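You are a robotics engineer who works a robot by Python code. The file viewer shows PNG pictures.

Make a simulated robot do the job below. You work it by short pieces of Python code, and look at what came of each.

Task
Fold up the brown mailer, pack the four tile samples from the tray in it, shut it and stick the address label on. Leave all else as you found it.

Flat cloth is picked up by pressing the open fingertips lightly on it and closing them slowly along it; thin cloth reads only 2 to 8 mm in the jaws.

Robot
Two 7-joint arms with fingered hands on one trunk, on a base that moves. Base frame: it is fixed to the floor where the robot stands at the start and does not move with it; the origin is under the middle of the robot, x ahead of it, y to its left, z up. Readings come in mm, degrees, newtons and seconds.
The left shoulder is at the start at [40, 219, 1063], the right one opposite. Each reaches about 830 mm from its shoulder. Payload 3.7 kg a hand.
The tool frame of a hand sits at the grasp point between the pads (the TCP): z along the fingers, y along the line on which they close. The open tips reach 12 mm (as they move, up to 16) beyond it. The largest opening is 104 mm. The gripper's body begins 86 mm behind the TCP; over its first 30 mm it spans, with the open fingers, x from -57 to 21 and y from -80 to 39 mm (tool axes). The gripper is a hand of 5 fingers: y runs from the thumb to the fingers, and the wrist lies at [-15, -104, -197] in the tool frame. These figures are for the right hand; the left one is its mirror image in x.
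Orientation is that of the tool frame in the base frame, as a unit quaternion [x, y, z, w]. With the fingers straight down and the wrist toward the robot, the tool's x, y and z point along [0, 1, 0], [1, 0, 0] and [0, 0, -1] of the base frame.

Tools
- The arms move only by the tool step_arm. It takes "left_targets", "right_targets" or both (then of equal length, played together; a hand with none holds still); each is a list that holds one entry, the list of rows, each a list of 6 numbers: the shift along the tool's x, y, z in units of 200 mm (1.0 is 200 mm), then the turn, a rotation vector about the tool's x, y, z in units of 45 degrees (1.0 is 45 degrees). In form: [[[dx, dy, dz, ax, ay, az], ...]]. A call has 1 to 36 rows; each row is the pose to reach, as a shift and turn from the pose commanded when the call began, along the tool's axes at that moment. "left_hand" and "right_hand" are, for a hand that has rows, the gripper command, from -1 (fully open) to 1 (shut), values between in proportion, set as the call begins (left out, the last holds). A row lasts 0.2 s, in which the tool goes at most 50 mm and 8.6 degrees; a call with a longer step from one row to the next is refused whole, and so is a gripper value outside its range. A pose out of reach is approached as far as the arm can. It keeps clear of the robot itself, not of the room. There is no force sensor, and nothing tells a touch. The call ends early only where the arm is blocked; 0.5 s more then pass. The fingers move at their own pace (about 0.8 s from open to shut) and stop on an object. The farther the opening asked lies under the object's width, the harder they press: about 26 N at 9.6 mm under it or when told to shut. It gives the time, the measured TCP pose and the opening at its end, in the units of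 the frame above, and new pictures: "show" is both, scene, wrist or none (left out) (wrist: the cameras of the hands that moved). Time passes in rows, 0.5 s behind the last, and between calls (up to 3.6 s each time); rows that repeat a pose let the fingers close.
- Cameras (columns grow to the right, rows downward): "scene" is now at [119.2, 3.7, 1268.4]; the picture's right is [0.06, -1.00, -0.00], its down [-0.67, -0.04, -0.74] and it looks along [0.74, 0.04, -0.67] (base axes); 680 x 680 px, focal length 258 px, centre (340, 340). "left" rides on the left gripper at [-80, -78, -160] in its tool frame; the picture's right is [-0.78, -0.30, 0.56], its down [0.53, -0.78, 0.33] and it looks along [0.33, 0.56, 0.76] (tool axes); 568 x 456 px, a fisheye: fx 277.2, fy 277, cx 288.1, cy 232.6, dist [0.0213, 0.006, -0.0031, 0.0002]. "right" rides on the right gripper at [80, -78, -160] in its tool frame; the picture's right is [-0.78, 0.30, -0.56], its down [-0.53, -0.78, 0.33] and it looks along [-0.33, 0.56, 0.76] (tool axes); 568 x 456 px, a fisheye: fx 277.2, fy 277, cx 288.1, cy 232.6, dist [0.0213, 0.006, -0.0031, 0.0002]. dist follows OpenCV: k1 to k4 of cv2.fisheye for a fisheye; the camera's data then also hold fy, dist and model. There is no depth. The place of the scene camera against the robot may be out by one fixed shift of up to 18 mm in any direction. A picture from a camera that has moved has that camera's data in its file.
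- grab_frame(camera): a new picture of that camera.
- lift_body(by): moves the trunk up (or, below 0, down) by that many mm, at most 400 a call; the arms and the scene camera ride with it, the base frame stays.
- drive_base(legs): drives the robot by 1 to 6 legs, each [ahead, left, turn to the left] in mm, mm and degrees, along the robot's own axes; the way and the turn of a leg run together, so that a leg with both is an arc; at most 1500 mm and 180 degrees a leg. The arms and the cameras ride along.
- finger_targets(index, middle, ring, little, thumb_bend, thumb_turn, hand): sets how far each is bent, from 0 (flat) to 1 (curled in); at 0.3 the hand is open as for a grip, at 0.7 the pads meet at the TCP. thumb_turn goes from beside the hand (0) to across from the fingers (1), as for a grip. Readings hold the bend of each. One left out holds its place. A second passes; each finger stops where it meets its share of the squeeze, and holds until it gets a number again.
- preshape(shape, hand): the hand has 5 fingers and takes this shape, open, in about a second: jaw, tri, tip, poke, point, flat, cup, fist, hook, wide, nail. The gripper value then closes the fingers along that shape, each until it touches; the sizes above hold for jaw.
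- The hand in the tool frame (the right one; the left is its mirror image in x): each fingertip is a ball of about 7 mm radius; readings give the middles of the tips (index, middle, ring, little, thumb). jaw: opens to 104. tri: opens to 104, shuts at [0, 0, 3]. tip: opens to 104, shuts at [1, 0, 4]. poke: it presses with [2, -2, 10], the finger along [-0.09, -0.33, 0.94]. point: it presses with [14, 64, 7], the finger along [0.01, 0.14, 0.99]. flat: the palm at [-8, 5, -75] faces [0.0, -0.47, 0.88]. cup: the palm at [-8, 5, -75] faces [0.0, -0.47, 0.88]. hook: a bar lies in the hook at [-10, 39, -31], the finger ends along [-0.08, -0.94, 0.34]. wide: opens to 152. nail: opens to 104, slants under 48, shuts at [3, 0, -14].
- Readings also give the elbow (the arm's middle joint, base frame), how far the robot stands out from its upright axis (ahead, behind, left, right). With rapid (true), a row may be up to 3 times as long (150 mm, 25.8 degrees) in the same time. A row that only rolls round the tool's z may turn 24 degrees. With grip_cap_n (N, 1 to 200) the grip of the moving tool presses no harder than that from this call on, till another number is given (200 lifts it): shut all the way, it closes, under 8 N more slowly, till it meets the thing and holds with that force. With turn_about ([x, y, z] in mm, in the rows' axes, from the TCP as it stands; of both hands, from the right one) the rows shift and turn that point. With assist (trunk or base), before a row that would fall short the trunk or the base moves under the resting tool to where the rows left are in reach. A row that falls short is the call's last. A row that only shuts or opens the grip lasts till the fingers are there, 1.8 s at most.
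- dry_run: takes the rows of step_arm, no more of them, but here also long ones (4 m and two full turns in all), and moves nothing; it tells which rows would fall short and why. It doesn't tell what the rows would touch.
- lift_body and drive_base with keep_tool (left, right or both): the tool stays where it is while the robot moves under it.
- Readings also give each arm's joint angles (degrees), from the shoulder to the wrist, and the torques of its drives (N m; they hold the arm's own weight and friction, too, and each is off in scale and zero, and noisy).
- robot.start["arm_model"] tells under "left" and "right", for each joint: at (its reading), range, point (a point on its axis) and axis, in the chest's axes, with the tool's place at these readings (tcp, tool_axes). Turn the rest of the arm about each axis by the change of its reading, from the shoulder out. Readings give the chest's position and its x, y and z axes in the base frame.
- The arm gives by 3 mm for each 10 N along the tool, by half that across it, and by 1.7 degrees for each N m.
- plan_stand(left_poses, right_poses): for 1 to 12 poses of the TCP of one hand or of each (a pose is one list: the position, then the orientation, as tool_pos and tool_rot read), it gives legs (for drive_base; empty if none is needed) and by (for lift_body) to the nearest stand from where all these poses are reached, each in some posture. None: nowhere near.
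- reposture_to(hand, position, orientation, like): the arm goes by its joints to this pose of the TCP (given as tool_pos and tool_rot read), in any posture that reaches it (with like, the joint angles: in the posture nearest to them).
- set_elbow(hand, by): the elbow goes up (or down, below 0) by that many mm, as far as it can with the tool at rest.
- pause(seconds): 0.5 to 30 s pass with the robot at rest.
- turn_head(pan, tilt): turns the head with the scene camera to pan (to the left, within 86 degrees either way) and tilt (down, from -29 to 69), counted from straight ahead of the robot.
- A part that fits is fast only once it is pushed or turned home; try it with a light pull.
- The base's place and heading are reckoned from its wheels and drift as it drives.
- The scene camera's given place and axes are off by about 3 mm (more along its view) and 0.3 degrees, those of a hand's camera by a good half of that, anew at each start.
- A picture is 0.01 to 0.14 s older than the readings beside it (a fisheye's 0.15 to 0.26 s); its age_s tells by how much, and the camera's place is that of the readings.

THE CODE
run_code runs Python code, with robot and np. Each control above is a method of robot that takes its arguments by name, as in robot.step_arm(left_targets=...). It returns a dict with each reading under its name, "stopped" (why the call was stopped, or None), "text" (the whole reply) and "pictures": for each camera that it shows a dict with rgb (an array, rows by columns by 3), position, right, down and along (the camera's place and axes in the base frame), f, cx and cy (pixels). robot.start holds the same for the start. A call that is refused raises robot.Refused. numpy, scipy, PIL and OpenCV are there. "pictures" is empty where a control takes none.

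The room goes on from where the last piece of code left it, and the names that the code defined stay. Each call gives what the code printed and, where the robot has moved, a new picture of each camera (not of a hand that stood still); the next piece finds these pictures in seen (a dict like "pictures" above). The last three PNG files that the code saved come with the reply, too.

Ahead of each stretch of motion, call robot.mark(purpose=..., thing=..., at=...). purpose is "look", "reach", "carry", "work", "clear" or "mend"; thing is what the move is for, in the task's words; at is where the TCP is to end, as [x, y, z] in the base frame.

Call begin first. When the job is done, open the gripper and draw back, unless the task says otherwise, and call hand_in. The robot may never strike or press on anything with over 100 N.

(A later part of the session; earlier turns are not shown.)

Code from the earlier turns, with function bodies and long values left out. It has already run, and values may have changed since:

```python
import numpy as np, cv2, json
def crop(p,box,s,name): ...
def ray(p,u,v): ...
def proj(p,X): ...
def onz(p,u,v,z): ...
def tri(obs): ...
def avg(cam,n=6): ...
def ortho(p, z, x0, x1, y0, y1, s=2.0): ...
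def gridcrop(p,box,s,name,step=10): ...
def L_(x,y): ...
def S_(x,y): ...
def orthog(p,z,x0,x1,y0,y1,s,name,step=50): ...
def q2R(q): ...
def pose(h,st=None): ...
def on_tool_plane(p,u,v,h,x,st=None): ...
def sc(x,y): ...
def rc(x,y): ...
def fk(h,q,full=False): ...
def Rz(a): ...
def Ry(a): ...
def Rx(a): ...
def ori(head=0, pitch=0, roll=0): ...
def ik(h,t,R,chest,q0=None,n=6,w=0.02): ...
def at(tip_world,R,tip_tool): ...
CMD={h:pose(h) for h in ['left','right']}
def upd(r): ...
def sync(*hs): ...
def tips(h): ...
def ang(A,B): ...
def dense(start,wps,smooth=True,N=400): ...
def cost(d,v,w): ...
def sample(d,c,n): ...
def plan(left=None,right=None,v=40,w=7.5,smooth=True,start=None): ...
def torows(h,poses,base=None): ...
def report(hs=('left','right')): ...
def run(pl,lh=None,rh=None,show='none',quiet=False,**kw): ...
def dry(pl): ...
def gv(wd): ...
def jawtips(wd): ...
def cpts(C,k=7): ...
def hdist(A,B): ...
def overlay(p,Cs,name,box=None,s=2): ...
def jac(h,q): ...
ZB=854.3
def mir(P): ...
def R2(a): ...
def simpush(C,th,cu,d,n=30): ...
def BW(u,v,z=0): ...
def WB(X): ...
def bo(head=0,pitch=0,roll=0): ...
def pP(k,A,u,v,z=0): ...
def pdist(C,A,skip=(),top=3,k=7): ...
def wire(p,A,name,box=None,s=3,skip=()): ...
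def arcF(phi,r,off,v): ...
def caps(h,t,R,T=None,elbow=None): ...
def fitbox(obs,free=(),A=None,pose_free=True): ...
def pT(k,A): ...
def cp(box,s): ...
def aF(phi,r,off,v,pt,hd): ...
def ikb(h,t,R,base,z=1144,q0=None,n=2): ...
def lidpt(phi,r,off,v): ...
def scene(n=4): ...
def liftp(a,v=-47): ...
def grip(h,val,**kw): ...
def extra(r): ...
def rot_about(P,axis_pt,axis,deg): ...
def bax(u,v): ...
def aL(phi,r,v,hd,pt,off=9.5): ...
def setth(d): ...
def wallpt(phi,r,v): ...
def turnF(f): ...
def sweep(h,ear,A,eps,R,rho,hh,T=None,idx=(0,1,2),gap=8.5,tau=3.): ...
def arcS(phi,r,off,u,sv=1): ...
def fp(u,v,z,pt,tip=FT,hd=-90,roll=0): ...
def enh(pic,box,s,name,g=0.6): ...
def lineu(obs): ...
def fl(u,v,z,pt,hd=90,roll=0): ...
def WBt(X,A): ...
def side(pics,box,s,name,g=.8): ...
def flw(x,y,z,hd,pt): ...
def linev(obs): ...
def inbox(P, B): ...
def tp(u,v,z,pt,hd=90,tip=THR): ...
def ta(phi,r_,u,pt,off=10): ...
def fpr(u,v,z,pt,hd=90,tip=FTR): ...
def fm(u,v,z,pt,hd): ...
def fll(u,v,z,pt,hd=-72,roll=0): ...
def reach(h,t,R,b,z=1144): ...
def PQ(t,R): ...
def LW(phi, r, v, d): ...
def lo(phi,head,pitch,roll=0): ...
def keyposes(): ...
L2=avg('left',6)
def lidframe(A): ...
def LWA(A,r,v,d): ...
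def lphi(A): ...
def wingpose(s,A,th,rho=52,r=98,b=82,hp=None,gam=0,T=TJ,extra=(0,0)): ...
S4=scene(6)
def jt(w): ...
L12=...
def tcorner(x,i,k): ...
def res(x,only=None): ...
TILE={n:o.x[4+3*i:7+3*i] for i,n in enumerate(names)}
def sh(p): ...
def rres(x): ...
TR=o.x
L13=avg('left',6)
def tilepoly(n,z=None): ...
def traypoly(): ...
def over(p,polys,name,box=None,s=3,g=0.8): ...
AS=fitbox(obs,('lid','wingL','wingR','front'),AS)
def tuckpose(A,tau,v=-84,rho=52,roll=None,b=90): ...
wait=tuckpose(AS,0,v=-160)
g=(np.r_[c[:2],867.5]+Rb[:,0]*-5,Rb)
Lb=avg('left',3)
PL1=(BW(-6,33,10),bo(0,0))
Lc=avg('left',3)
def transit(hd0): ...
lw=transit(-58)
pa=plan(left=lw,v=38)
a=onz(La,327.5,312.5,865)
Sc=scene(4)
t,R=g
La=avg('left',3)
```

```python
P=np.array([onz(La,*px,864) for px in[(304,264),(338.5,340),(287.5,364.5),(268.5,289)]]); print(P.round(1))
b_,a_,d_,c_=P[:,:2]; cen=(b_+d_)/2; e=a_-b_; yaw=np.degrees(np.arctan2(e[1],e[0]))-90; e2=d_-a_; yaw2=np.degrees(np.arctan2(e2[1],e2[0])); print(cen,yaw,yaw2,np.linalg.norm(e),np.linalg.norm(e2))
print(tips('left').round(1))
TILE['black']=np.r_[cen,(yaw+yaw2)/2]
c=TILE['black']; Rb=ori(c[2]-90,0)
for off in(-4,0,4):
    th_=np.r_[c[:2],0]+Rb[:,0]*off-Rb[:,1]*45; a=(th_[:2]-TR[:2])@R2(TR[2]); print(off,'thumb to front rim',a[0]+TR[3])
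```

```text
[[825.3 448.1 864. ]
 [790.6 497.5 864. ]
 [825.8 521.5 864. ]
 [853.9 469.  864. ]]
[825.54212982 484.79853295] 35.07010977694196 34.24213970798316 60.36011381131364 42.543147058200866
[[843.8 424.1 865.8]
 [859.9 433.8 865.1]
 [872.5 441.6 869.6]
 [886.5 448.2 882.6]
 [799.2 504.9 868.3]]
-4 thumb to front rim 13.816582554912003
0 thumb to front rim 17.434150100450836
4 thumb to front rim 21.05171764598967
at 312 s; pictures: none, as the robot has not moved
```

```python
TILE['black']=np.array([826.3,485.3,34.7]); c=TILE['black']; Rb=ori(c[2]-90,0)
g=(np.r_[c[:2],862.]+Rb[:,0]*-2.5,Rb); t0,R0=CMD['left']
rows=[(np.r_[t0[:2],874],R0),(np.r_[t0[:2]*.8+g[0][:2]*.2,881],R0),(np.r_[g[0][:2],881],Rb),(np.r_[g[0][:2],876],Rb),(np.r_[g[0][:2],868],Rb),(np.r_[g[0][:2],863],Rb),g]
robot.mark(purpose='mend',thing='black tile sample',at=[float(x) for x in g[0]])
run({'left':rows},lh=gv(77))
La=avg('left',3); over(La,[tilepoly('black',864)],'a.png',(220,190,380,380),5); print(tips('left').round(1))
```

```text
left tcp [824.6 484.5 864.7] err [0.4 0.6 2.7] 0.4 deg w 78.6 q [61, 41, -54, 72, 85, -66, -36] elb [ 502.  677. 1035.]
   tips tool [[-5.9, 44.5, 4.2], [11.3, 45.5, 4.5], [27.6, 45.9, 0.0], [41.8, 44.2, -12.6], [-0.1, -46.7, 3.0]] tq [10.42, 3.39, 4.21, -0.04, 0.04, -0.4, -0.13]
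[[845.2 444.6 860.8]
 [859.9 453.6 860.5]
 [873.5 462.6 865. ]
 [884.1 472.1 877.6]
 [797.9 522.8 861.4]]
at 314 s; pictures: scene, left, a.png
```

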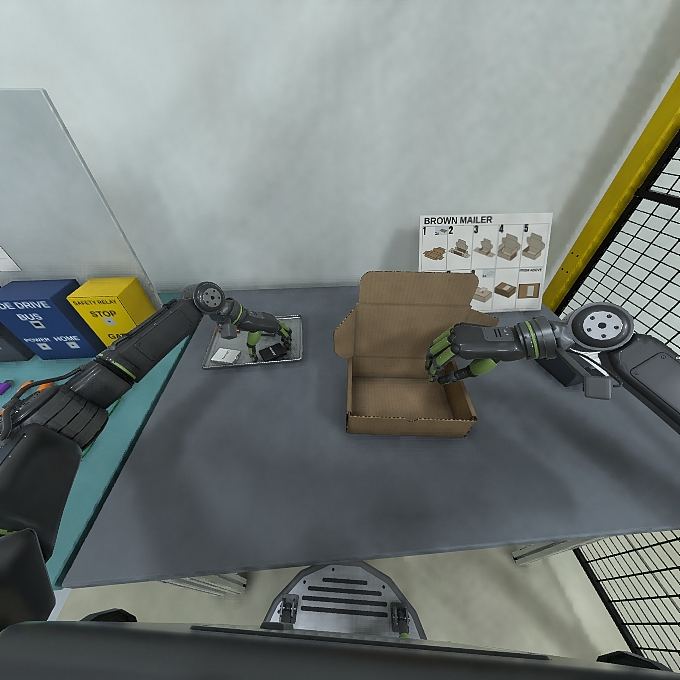

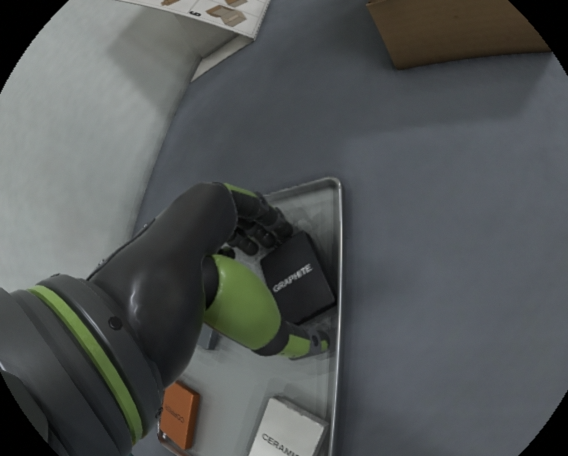

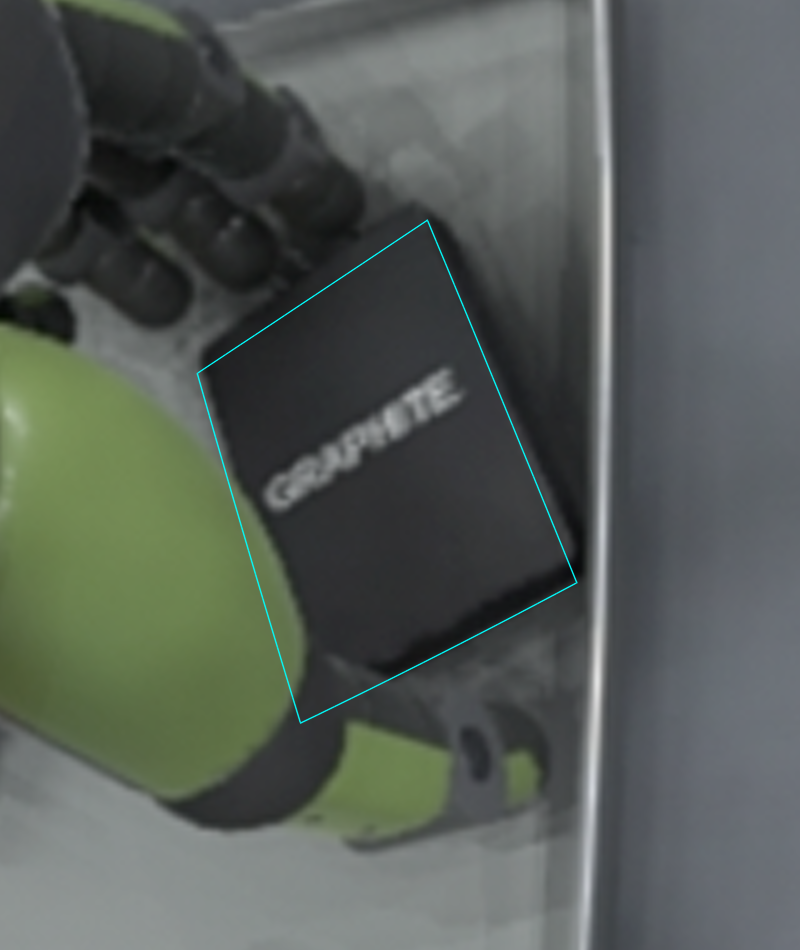

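```python
t,R=g; t2=t+R[:,0]*5.5+R[:,1]*2.5
run({'left':[(t*.5+t2*.5+[0,0,3.5],R),(t2+[0,0,2],R),(t2+[0,0,-.5],R)]})
grip('left',1,grip_cap_n=7); report(['left']); print(tips('left').round(1))
Lb=avg('left',3)
robot.mark(purpose='carry',thing='black tile sample',at=[float(x) for x in PL1[0]])
t,R=CMD['left']; run({'left':[(t+[0,0,h],R) for h in(8,16,24)]})
Lc=avg('left',3); side([Lb,Lc],(220,200,370,360),4,'a.png')
```

```text
left tcp [829.4 485.2 865.9] err [-0.8  0.2  4.4] 0.4 deg w 77.8 q [62, 40, -54, 70, 85, -66, -37] elb [ 503.  671. 1035.]
   tips tool [[-5.9, 44.5, 4.2], [11.0, 43.3, 3.0], [27.6, 45.9, 0.0], [42.1, 44.6, -13.9], [0.3, -48.2, 3.0]] tq [10.22, 3.77, 4.64, 0.35, 0.04, 0.06, -0.18]
left width 67.3 [[-6.2, 40.6, 4.8], [10.8, 40.3, 4.5], [27.5, 36.0, 0.2], [40.8, 34.8, -10.5], [0.3, -42.5, 3.1]] None
left tcp [830.  485.2 865.6] err [-0.2  0.2  4.1] 0.4 deg w 67.3 q [62, 40, -54, 70, 85, -66, -37] elb [ 506.  668. 1035.]
   tips tool [[-6.2, 40.6, 4.8], [10.8, 40.3, 4.5], [27.5, 36.0, 0.2], [40.8, 34.8, -10.5], [0.3, -42.5, 3.1]] tq [10.33, 3.81, 3.76, -0.17, -0.19, -0.53, -0.1]
[[847.9 448.2 861.1]
 [861.8 458.1 861.4]
 [873.1 471.1 865.6]
 [883.3 479.7 876.3]
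 [806.2 520.4 862.2]]
left tcp [830.3 486.2 885.5] err [0.1 1.2 0. ] 0.2 deg w 46.9 q [64, 40, -53, 71, 85, -69, -35] elb [ 504.  675. 1042.]
   tips tool [[-6.0, 30.9, 3.6], [10.5, 31.6, 3.1], [28.1, 29.9, -0.1], [43.2, 42.4, -11.9], [-0.7, -25.8, 2.3]] tq [13.65, 3.62, 6.57, 1.04, 0.49, 0.15, -0.13]
at 317 s; pictures: scene, left, _t.png, a.png
```

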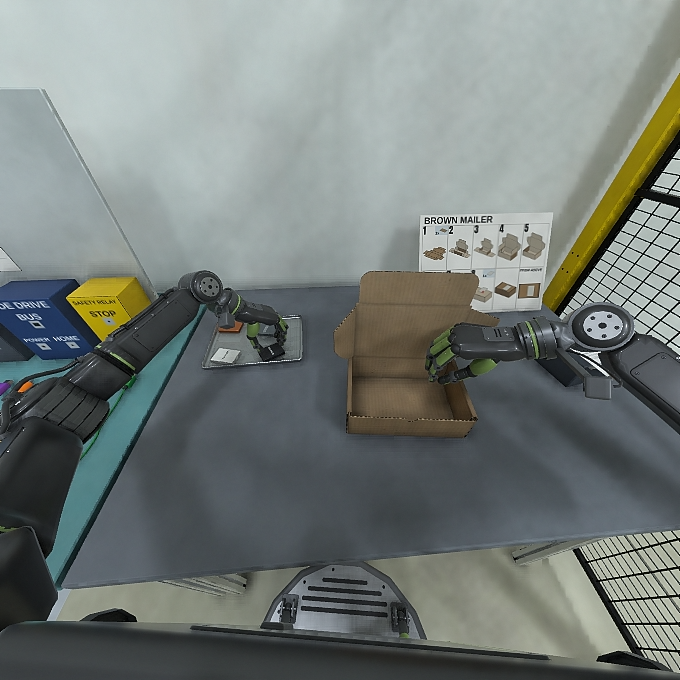

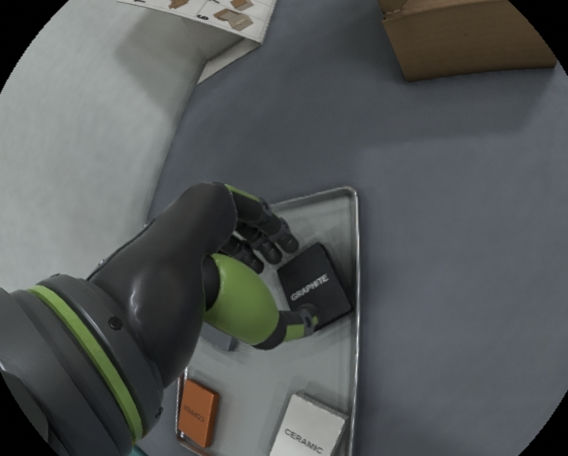

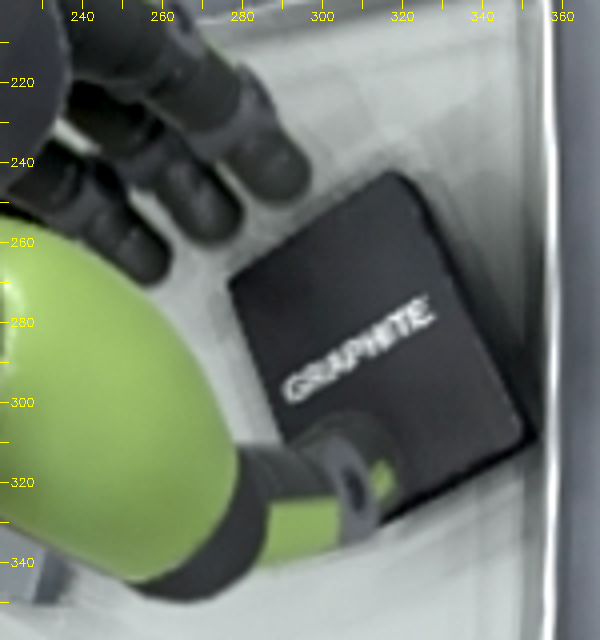

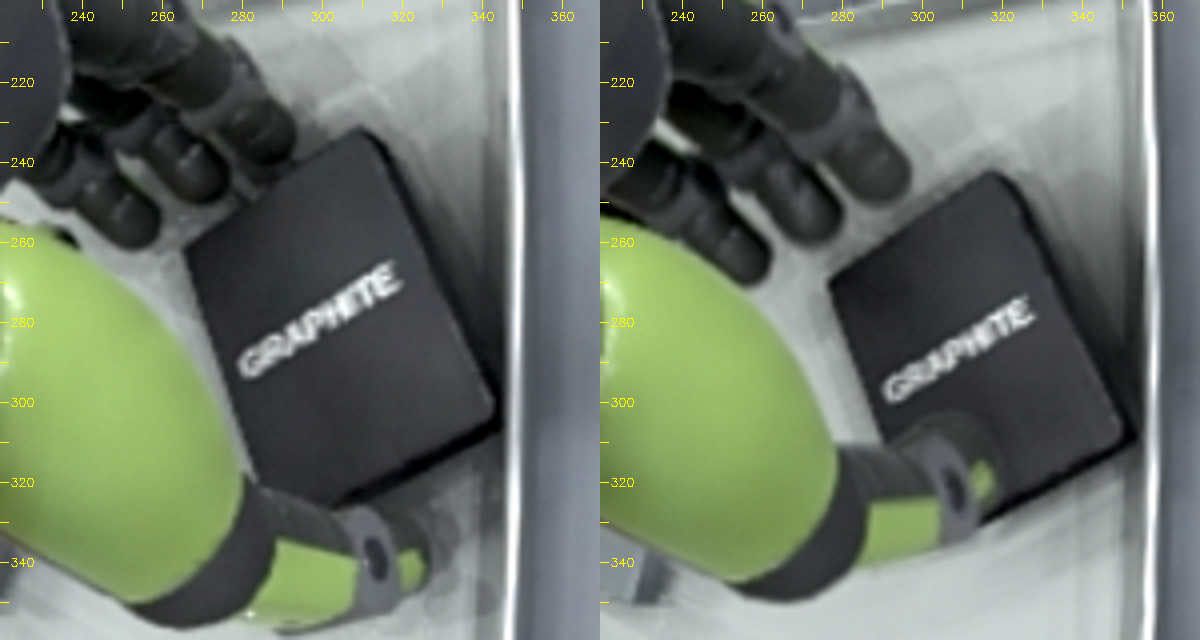

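```python
P=np.array([onz(Lb,*px,864) for px in[(308.5,230.5),(342,302),(265.5,261)]]); print(P.round(1))
b_,a_,c_=P[:,:2]; cen=(a_+c_)/2; e=a_-b_; yaw=np.degrees(np.arctan2(e[1],e[0]))-90; e2=c_-b_; yaw2=np.degrees(np.arctan2(e2[1],e2[0])); print(cen,yaw,yaw2)
TILE['black']=np.r_[cen,(yaw+yaw2)/2]; c=TILE['black']; Rb=ori(c[2]-90,0.8)
g=(np.r_[c[:2],863.8]+np.r_[Rb[:2,0],0]*3,Rb); print(g[0])
robot.mark(purpose='mend',thing='black tile sample',at=[float(x) for x in g[0]])
run({'left':[(g[0]+[0,0,h],Rb) for h in(21,19,11,4,1,0)]},lh=gv(74),grip_cap_n=13); print(tips('left').round(1))
La=avg('left',3); over(La,[tilepoly('black',864)],'a.png',(220,190,380,380),5)
```

```text
[[825.9 444.7 864. ]
 [790.7 492.2 864. ]
 [859.8 469.8 864. ]]
[825.27180434 481.01329893] 36.53187721662309 36.584065929566556
[827.68156817 482.80020639 863.8       ]
left tcp [828.9 482.5 865.9] err [ 1.2 -0.3  2.1] 0.2 deg w 73.0 q [61, 41, -55, 72, 85, -64, -34] elb [ 502.  677. 1034.]
   tips tool [[-6.0, 44.1, 3.8], [10.7, 43.8, 3.9], [26.2, 43.8, 0.2], [43.5, 43.1, -12.7], [0.1, -45.2, 2.1]] tq [11.34, 3.19, 5.5, 0.51, 0.24, 0.09, -0.15]
[[850.4 443.5 862.7]
 [863.6 453.7 862.6]
 [876.1 463.  866.2]
 [889.4 474.  879.1]
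 [802.  518.8 863.2]]
at 318 s; pictures: scene, left, a.png
```

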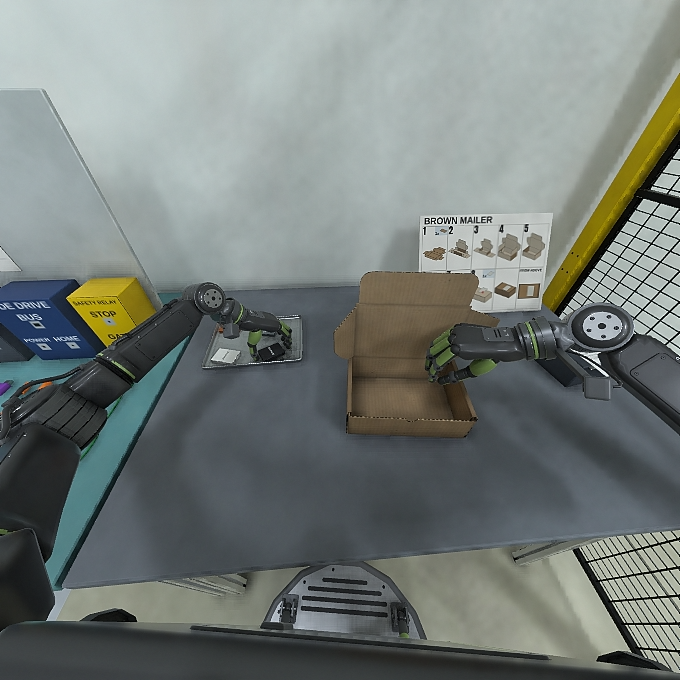

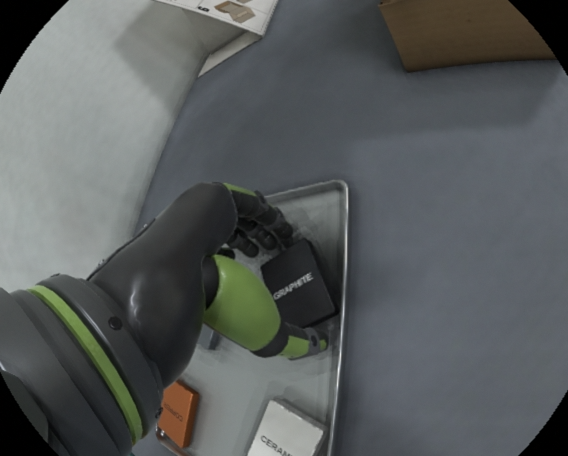

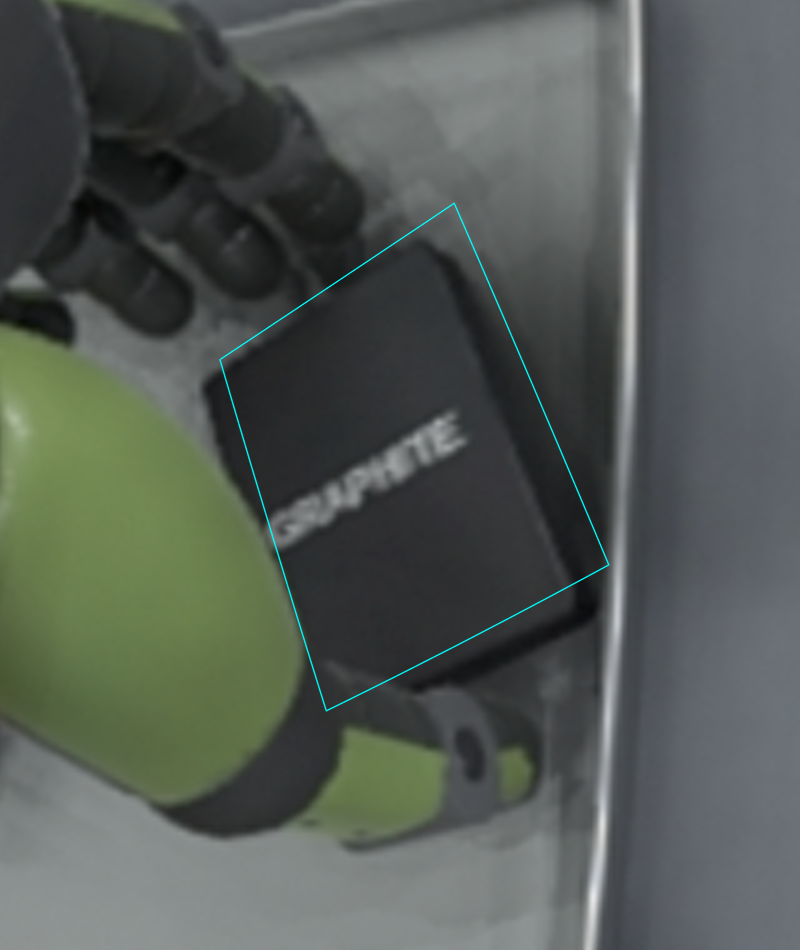

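```python
t,R=CMD['left']
run({'left':[(t+[0,0,-.8],R)]*3},lh=1,grip_cap_n=16); print(tips('left').round(1))
Lb=avg('left',3); side([La,Lb],(220,200,370,360),4,'a.png')
```

```text
left tcp [828.9 482.  865.9] err [ 1.2 -0.8  2.9] 0.2 deg w 58.2 q [61, 41, -55, 72, 85, -64, -34] elb [ 502.  677. 1034.]
   tips tool [[-5.7, 34.5, 3.8], [11.3, 33.1, 4.1], [27.1, 30.1, -0.4], [42.7, 26.6, -12.0], [0.8, -42.1, 2.8]] tq [9.94, 3.96, 4.95, 0.41, 0.11, -0.31, -0.18]
[[844.9 450.9 862.6]
 [857.7 462.1 862.2]
 [868.6 474.  866.7]
 [879.  486.3 878.2]
 [804.5 516.2 862.5]]
at 319 s; pictures: scene, left, _t.png, a.png
```

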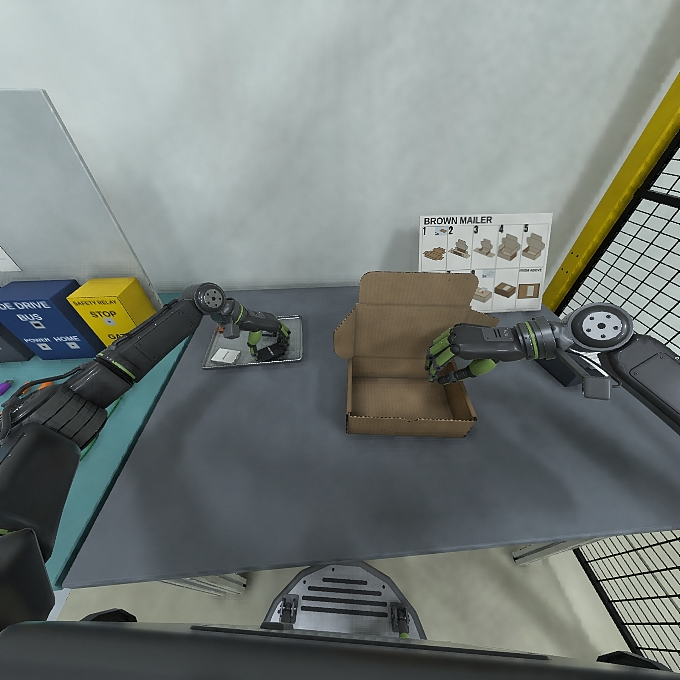

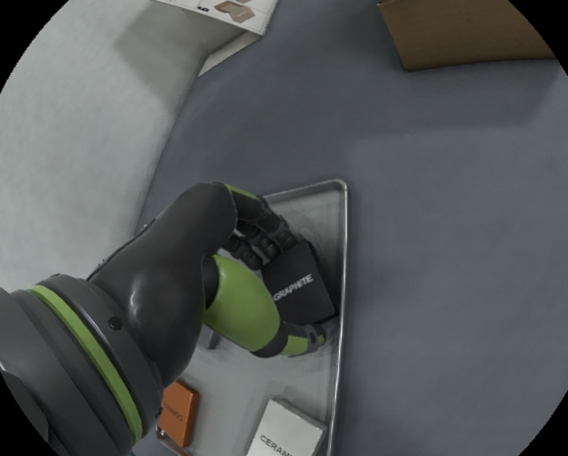

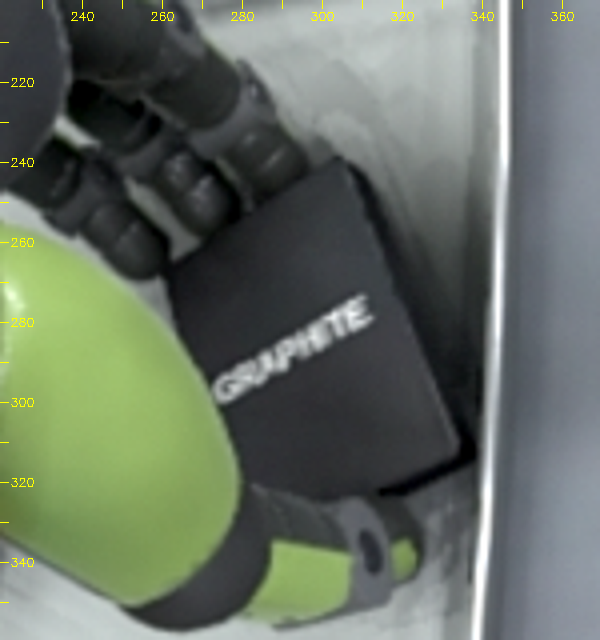

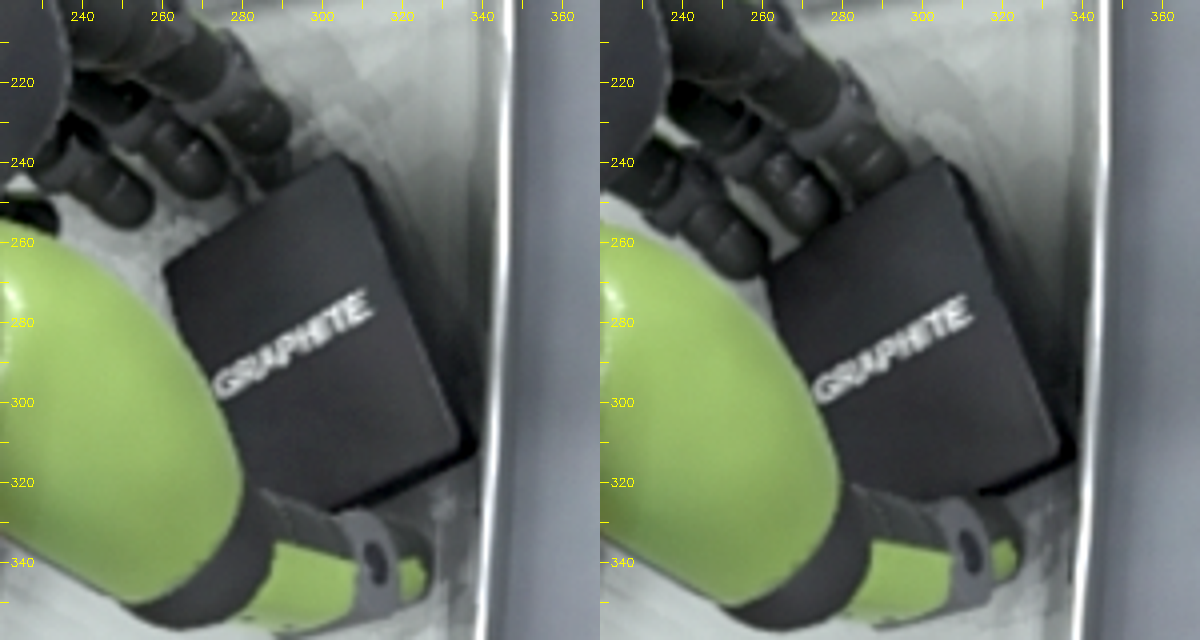

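```python
t,R=CMD['left']; R=ori(TILE['black'][2]-90,0.3)
run({'left':[(np.r_[t[:2],860.5],R)]*4},lh=1,grip_cap_n=26); print(tips('left').round(1))
Lb2=avg('left',3); side([Lb,Lb2],(220,200,370,360),4,'a.png')
```

```text
left tcp [828.7 482.7 865.8] err [ 1.  -0.1  5.3] 0.2 deg w 50.3 q [62, 41, -55, 71, 85, -65, -34] elb [ 501.  674. 1036.]
   tips tool [[-5.8, 32.1, 3.6], [10.8, 32.1, 3.7], [27.6, 29.7, 0.5], [43.2, 27.3, -12.0], [-1.0, -38.8, 2.9]] tq [9.45, 2.88, 3.9, -0.2, 0.05, -0.1, -0.17]
[[843.1 453.4 862.4]
 [856.5 463.3 862.2]
 [868.5 475.2 865.3]
 [879.7 486.5 877.8]
 [804.8 513.3 862.7]]
at 320 s; pictures: scene, left, _t.png, a.png
```

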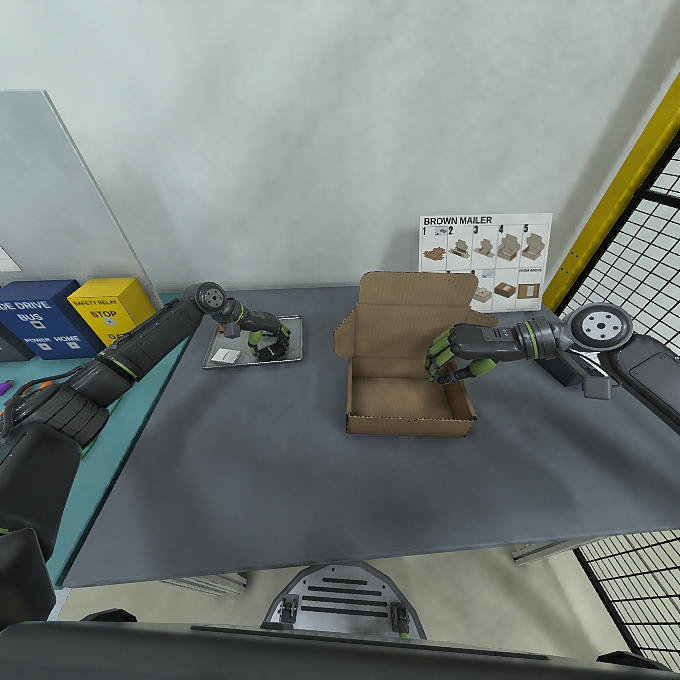

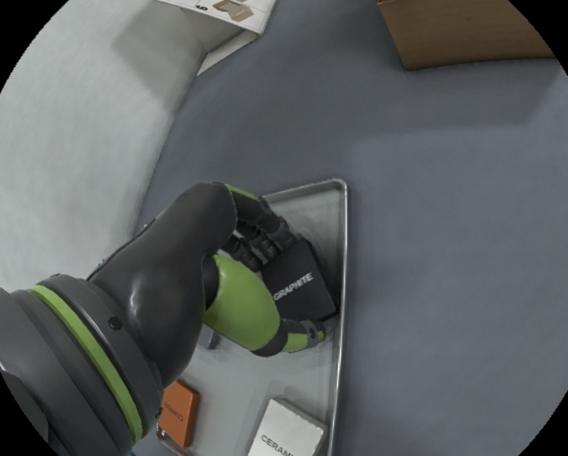

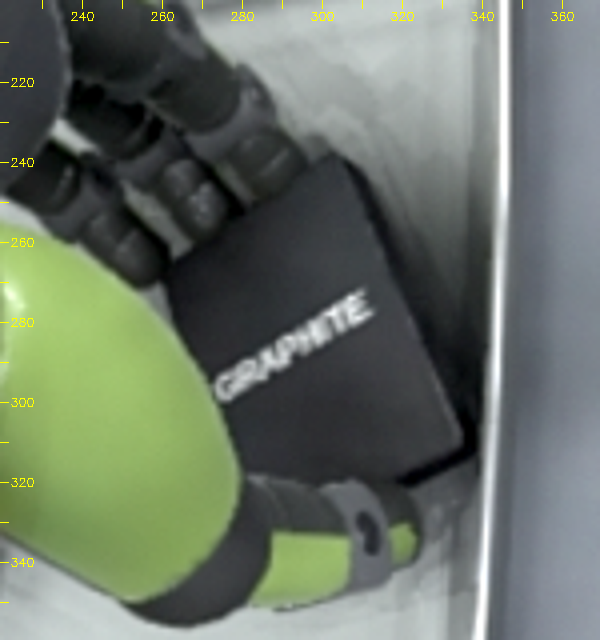

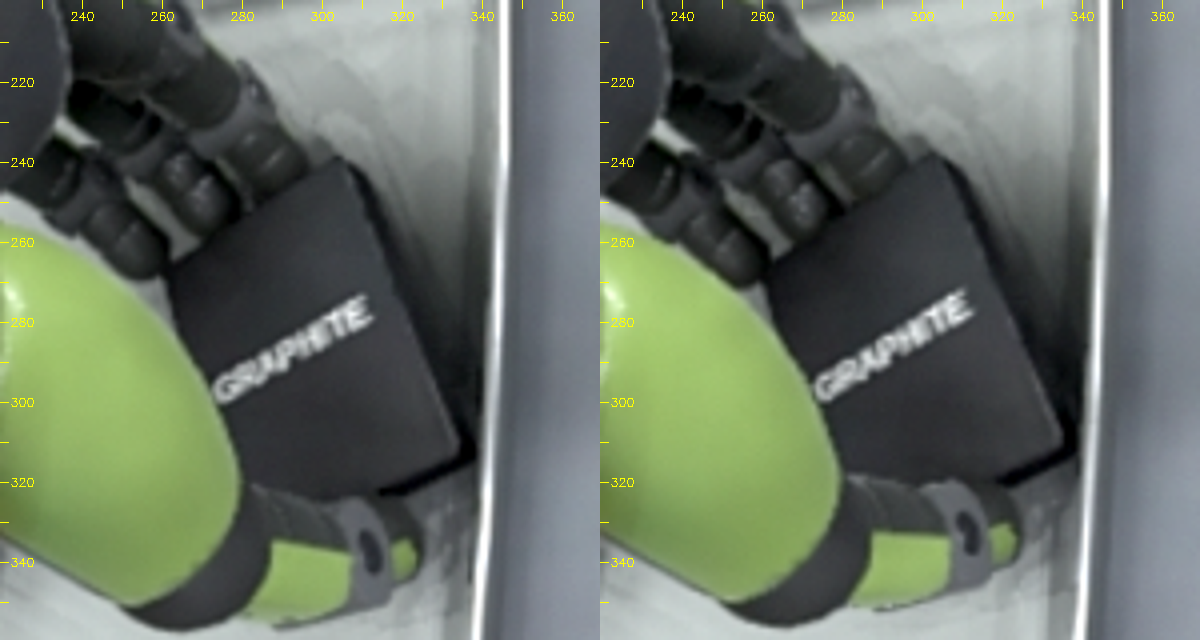

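```python
t,R=CMD['left']
robot.mark(purpose='carry',thing='black tile sample',at=[float(x) for x in PL1[0]])
run({'left':[(np.r_[t[:2],z],R) for z in(860.5,866,874,881)]},lh=1,grip_cap_n=6); print(tips('left').round(1))
Lc=avg('left',3); side([Lb2,Lc],(220,200,370,360),4,'a.png')
```

```text
left tcp [827.5 485.3 880.4] err [-0.2  2.5 -0.6] 0.5 deg w 54.7 q [63, 41, -55, 72, 85, -67, -32] elb [ 502.  675. 1044.]
   tips tool [[-5.8, 32.1, 3.6], [11.1, 32.8, 3.9], [28.1, 31.2, -0.2], [43.2, 27.3, -12.0], [0.8, -39.9, 3.2]] tq [13.61, 3.33, 6.69, 0.83, 0.55, 0.18, -0.15]
[[841.8 456.  876.9]
 [855.9 465.4 876.5]
 [868.6 476.8 880.5]
 [878.5 489.  892.2]
 [804.5 517.9 877.1]]
at 321 s; pictures: scene, left, _t.png, a.png
```

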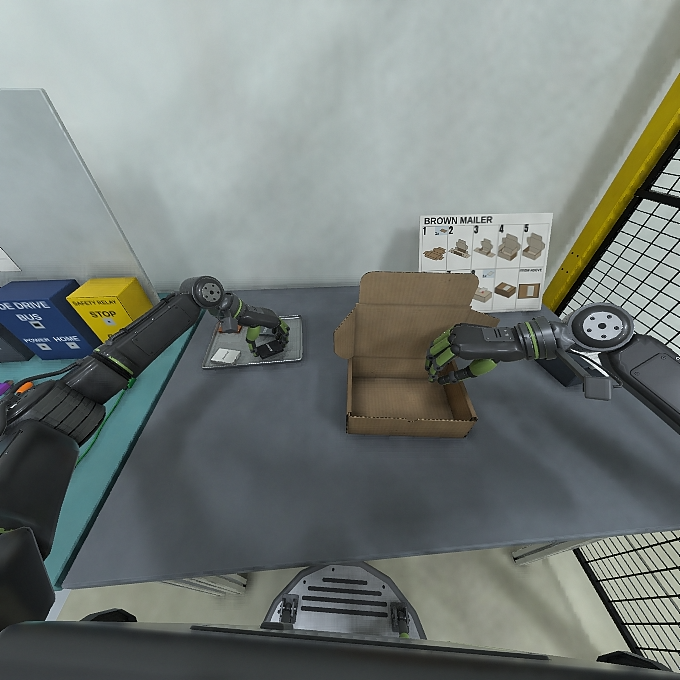

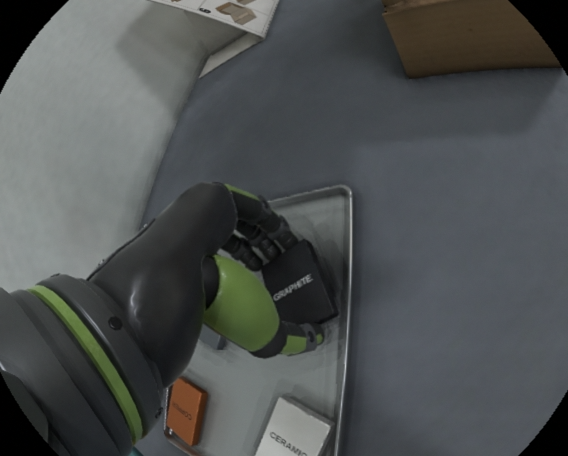

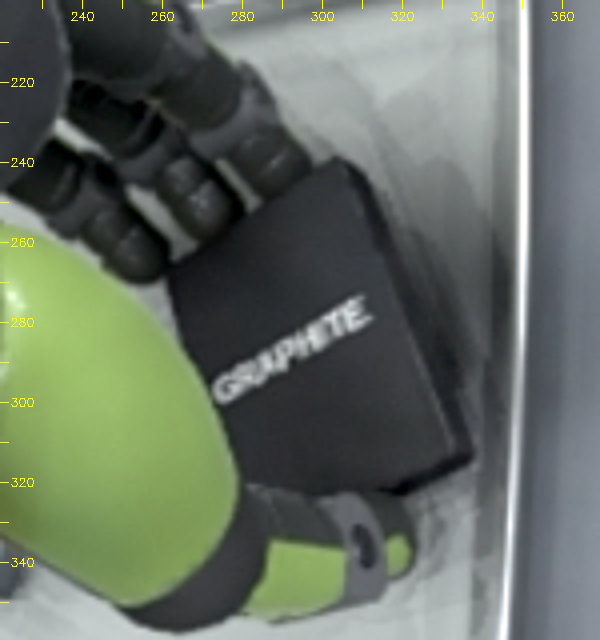

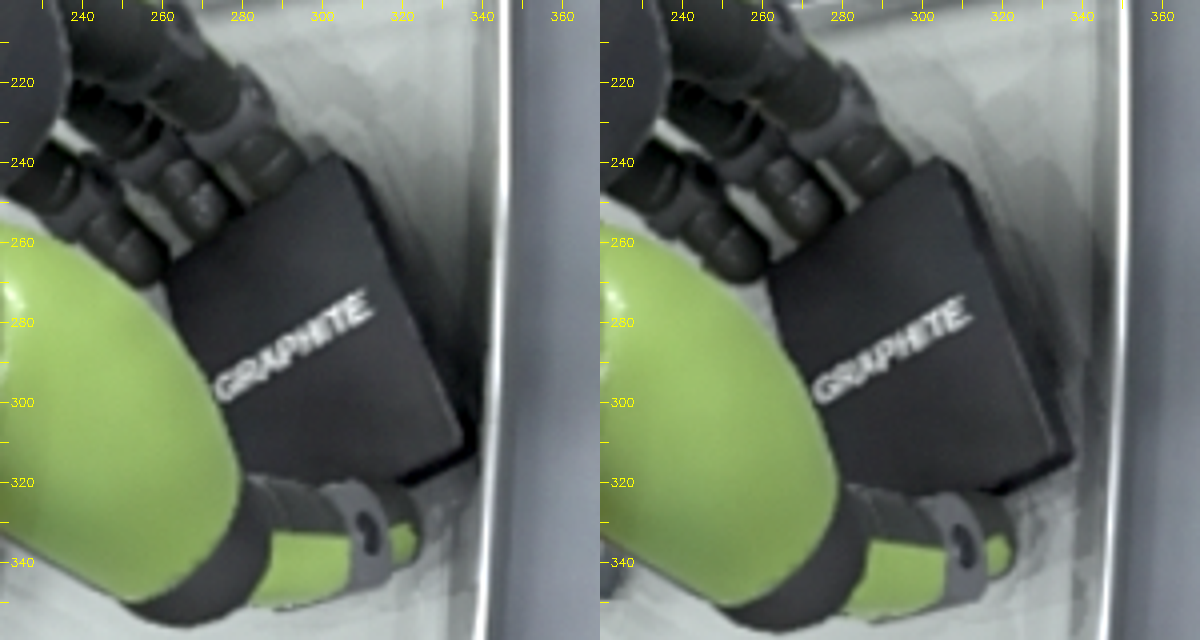

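```python
def carry(t,hd0,PL,hover=12):
    a=BW(-62,215,0)
    return [(np.r_[0.97*t[:2]+0.03*a[:2],t[2]+22],ori(hd0,0)),(np.r_[0.62*t[:2]+0.38*a[:2],ZB+92],ori(hd0*0.85,0)),(BW(-62,215,110),ori(hd0*0.5,-4)),(BW(-58,115,112),bo(hd0*0.2,-4)),(BW(-24,WB(PL[0])[1]*0.7+26,98),bo(0,-1)),(PL[0]+[-2,0,48],PL[1]),(PL[0]+[0,0,hover],PL[1])]
PL1=(BW(-4,38,12),bo(0,0.3))
t,R=CMD['left']; pa=plan(left=carry(t,TILE['black'][2]-90,PL1),v=34)['left']+[(PL1[0]+[0,0,5],PL1[1]),PL1]
rw=[(BW(-25,-150,205),lo(45,88,62)),wait]
pr=plan(right=rw,v=40,w=8)['right']; print(len(pa),len(pr)); pr=pr+[pr[-1]]*(len(pa)-len(pr))
print([(pdist(caps('left',*a,jt(58)),AS,skip=('base',),top=1)[0][0],pdist(caps('right',*b,jt(30)),AS,skip=('base',),top=1)[0][0],hdist(caps('left',*a,jt(58)),caps('right',*b,jt(30)))[0]) for a,b in zip(pa,pr)])
pl={'left':pa,'right':pr}; d=dry(pl)
if 'every row' in d['text']:
    robot.mark(purpose='carry',thing='black tile sample',at=[float(x) for x in PL1[0]])
    run(pl,rh=gv(30)); print(WB(tips('left')).round(1))
```

```text
19 15
[(165.7, 49.2, 339.3), (159.3, 43.0, 346.8), (136.3, 36.9, 341.0), (110.9, 32.3, 335.9), (86.1, 29.4, 333.2), (66.3, 28.4, 333.2), (55.0, 26.1, 333.2), (52.2, 25.1, 329.0), (40.0, 22.5, 307.9), (25.4, 19.7, 278.1), (16.1, 17.0, 245.1), (18.4, 14.8, 212.0), (22.4, 20.3, 179.4), (22.7, 29.4, 155.3), (26.1, 35.0, 149.1), (24.8, 35.0, 154.2), (23.7, 35.0, 159.0), (23.4, 35.0, 161.7), (22.8, 35.0, 163.7)]
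19 rows; every row is in reach
left fingertips at the last pose, as now bent (base frame): [[714.0, 190.0, 864.0], [715.0, 207.0, 864.0], [713.0, 224.0, 868.0], [710.0, 239.0, 879.0], [642.0, 196.0, 864.0]]
right fingertips at the last pose, as now bent (base frame): [[764.0, -4.0, 1136.0], [765.0, -4.0, 1119.0], [767.0, -7.0, 1102.0], [770.0, -20.0, 1087.0], [746.0, -5.0, 1129.0]]
left tcp [682.5 195.6 867.6] err [0.7 0.8 1.3] 0.4 deg w 54.1 q [78, 8, -92, 102, 41, -92, 95] elb [ 583.  509. 1078.]
   tips tool [[-5.8, 32.1, 3.6], [11.1, 32.8, 3.9], [28.1, 31.2, -0.2], [43.2, 27.3, -12.0], [2.4, -40.2, 3.5]] tq [12.07, 0.03, 7.13, -0.39, -0.74, -0.5, -0.1]
right tcp [ 755.2   -7.2 1129.7] err [-0.1 -0.6  0.8] 0.3 deg w 30.5 q [33, 59, -14, 91, 136, -48, 24] elb [ 373. -224. 1012.]
   tips tool [[5.9, 22.2, 4.1], [-10.4, 21.6, 4.7], [-26.8, 21.3, 0.3], [-43.1, 23.7, -11.8], [0.2, -22.8, 2.7]] tq [9.43, 9.7, 6.21, 3.99, 0.54, 0.84, -0.15]
[[ 28.8  32.9   9.8]
 [ 29.6  49.8   9.4]
 [ 28.   66.8  13.4]
 [ 24.1  82.   25.2]
 [-43.5  41.3   9.7]]
at 326 s; pictures: scene, right, left
```

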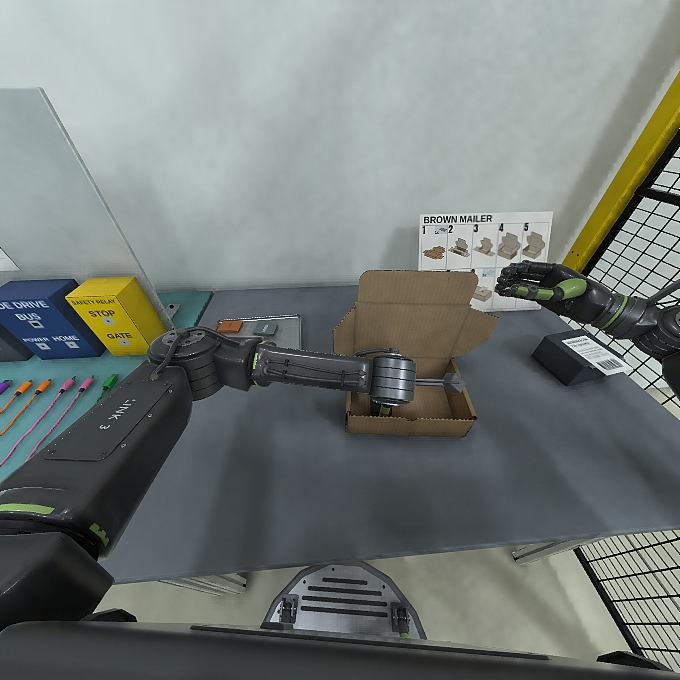

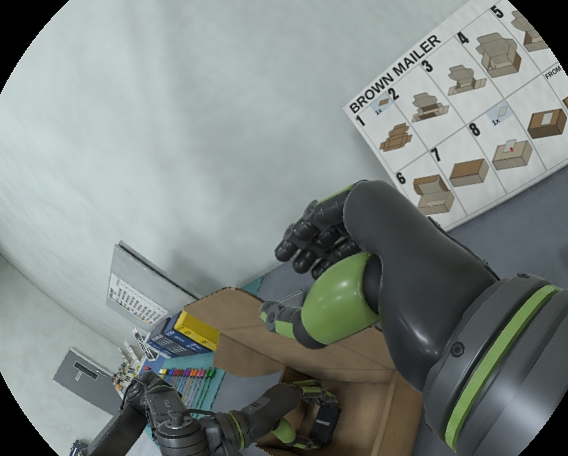

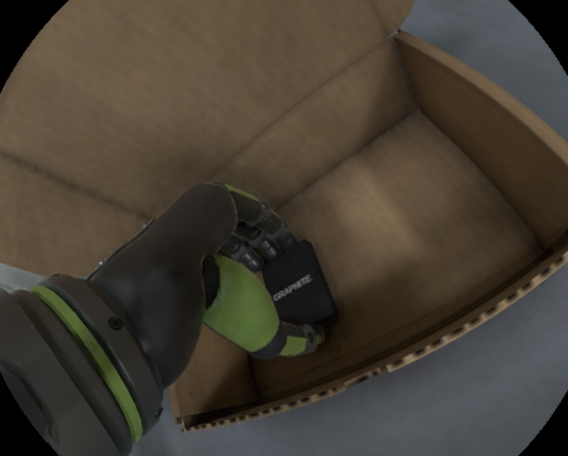

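```python
enh(Lc,(150,365,360,456),5,'a.png',g=0.9)
over(Lc,[tilepoly(n,864.5) for n in('white','orange','grey')]+[traypoly()],'b.png',(150,300,370,456),5)
```

```text
at 326 s; pictures: a.png, b.png
```

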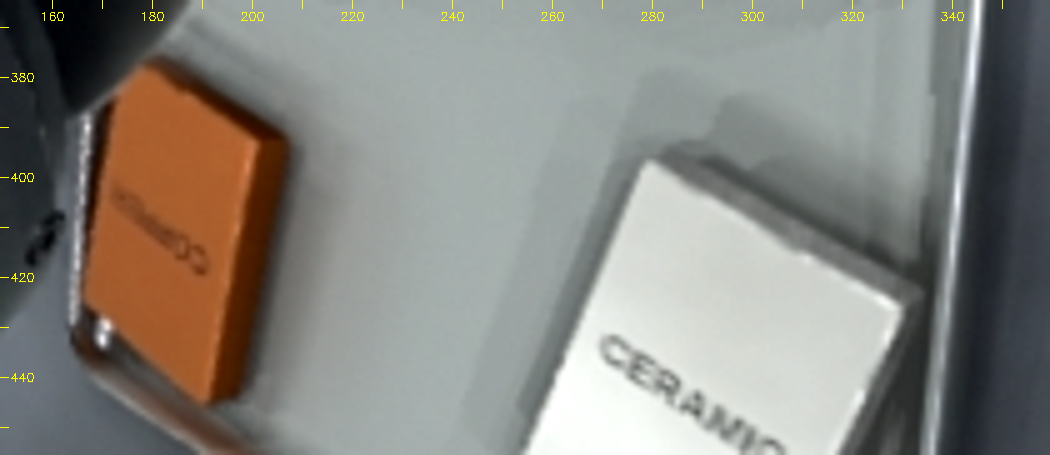

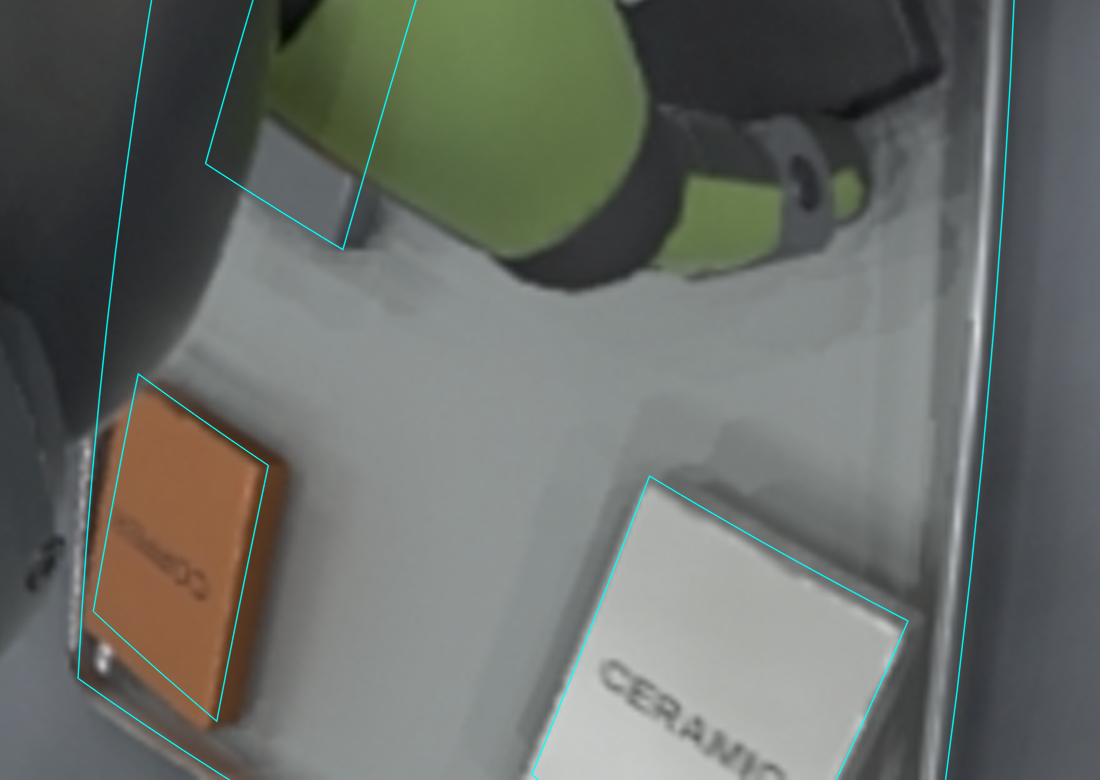

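```python
def back(PL,pre,hd1):
    a=BW(-62,215,0); t=pre[0]
    return [(PL[0]+[-2,0,48],PL[1]),(BW(-24,WB(PL[0])[1]*0.7+26,100),bo(0,-1)),(BW(-60,115,114),bo(hd1*0.2,-4)),(BW(-64,215,112),ori(hd1*0.45,-4)),(np.r_[0.7*t[:2]+0.3*a[:2],ZB+88],ori(hd1*0.88,0)),pre]
c=TILE['white']; Rw=ori(c[2]-90,0.3); pre=(np.r_[c[:2],898.]+np.r_[Rw[:2,0],0]*3,Rw)
pa=plan(left=back(PL1,pre,c[2]-90),v=42,w=8.2)['left']
print(len(pa),[pdist(caps('left',*a,jt(74)),AS,skip=('base',),top=1)[0][0] for a in pa])
pl={'left':[PL1]+pa}; d=dry(pl)
if 'every row' in d['text']:
    robot.mark(purpose='clear',thing='black tile sample',at=[float(x) for x in pre[0]])
    run({'left':[PL1]},lh=gv(72),grip_cap_n=26,quiet=True)
    robot.mark(purpose='reach',thing='white tile sample',at=[float(x) for x in pre[0]-[0,0,35]])
    run({'left':pa})
    La=avg('left',5); S14=scene(4); over(La,[tilepoly(n,864.5) for n in('white','orange','grey')]+[traypoly()],'b.png',(100,120,420,456),3); wire(S14,AS,'a.png',(310,240,530,470),4)
```

```text
18 [20.8, 21.4, 18.5, 24.9, 22.6, 17.4, 14.7, 25.1, 44.1, 59.8, 72.7, 89.9, 113.3, 141.8, 174.7, 208.8, 237.9, 253.4]
19 rows; every row is in reach
left fingertips at the last pose, as now bent (base frame): [[801.0, 570.0, 894.0], [818.0, 567.0, 894.0], [835.0, 567.0, 898.0], [850.0, 568.0, 910.0], [818.0, 641.0, 894.0]]
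left tcp [811.2 602.4 899. ] err [0.5 2.1 1. ] 0.3 deg w 71.8 q [82, 30, -70, 19, 109, -100, -106] elb [ 556.  625. 1112.]
   tips tool [[-6.3, 43.4, 4.0], [11.7, 43.1, 4.4], [27.7, 44.2, 0.5], [43.1, 45.5, -13.2], [0.1, -44.5, 3.1]] tq [14.77, 1.85, 3.39, 0.31, 0.76, -0.58, -0.07]
at 331 s; pictures: scene, left, b.png, a.png
```

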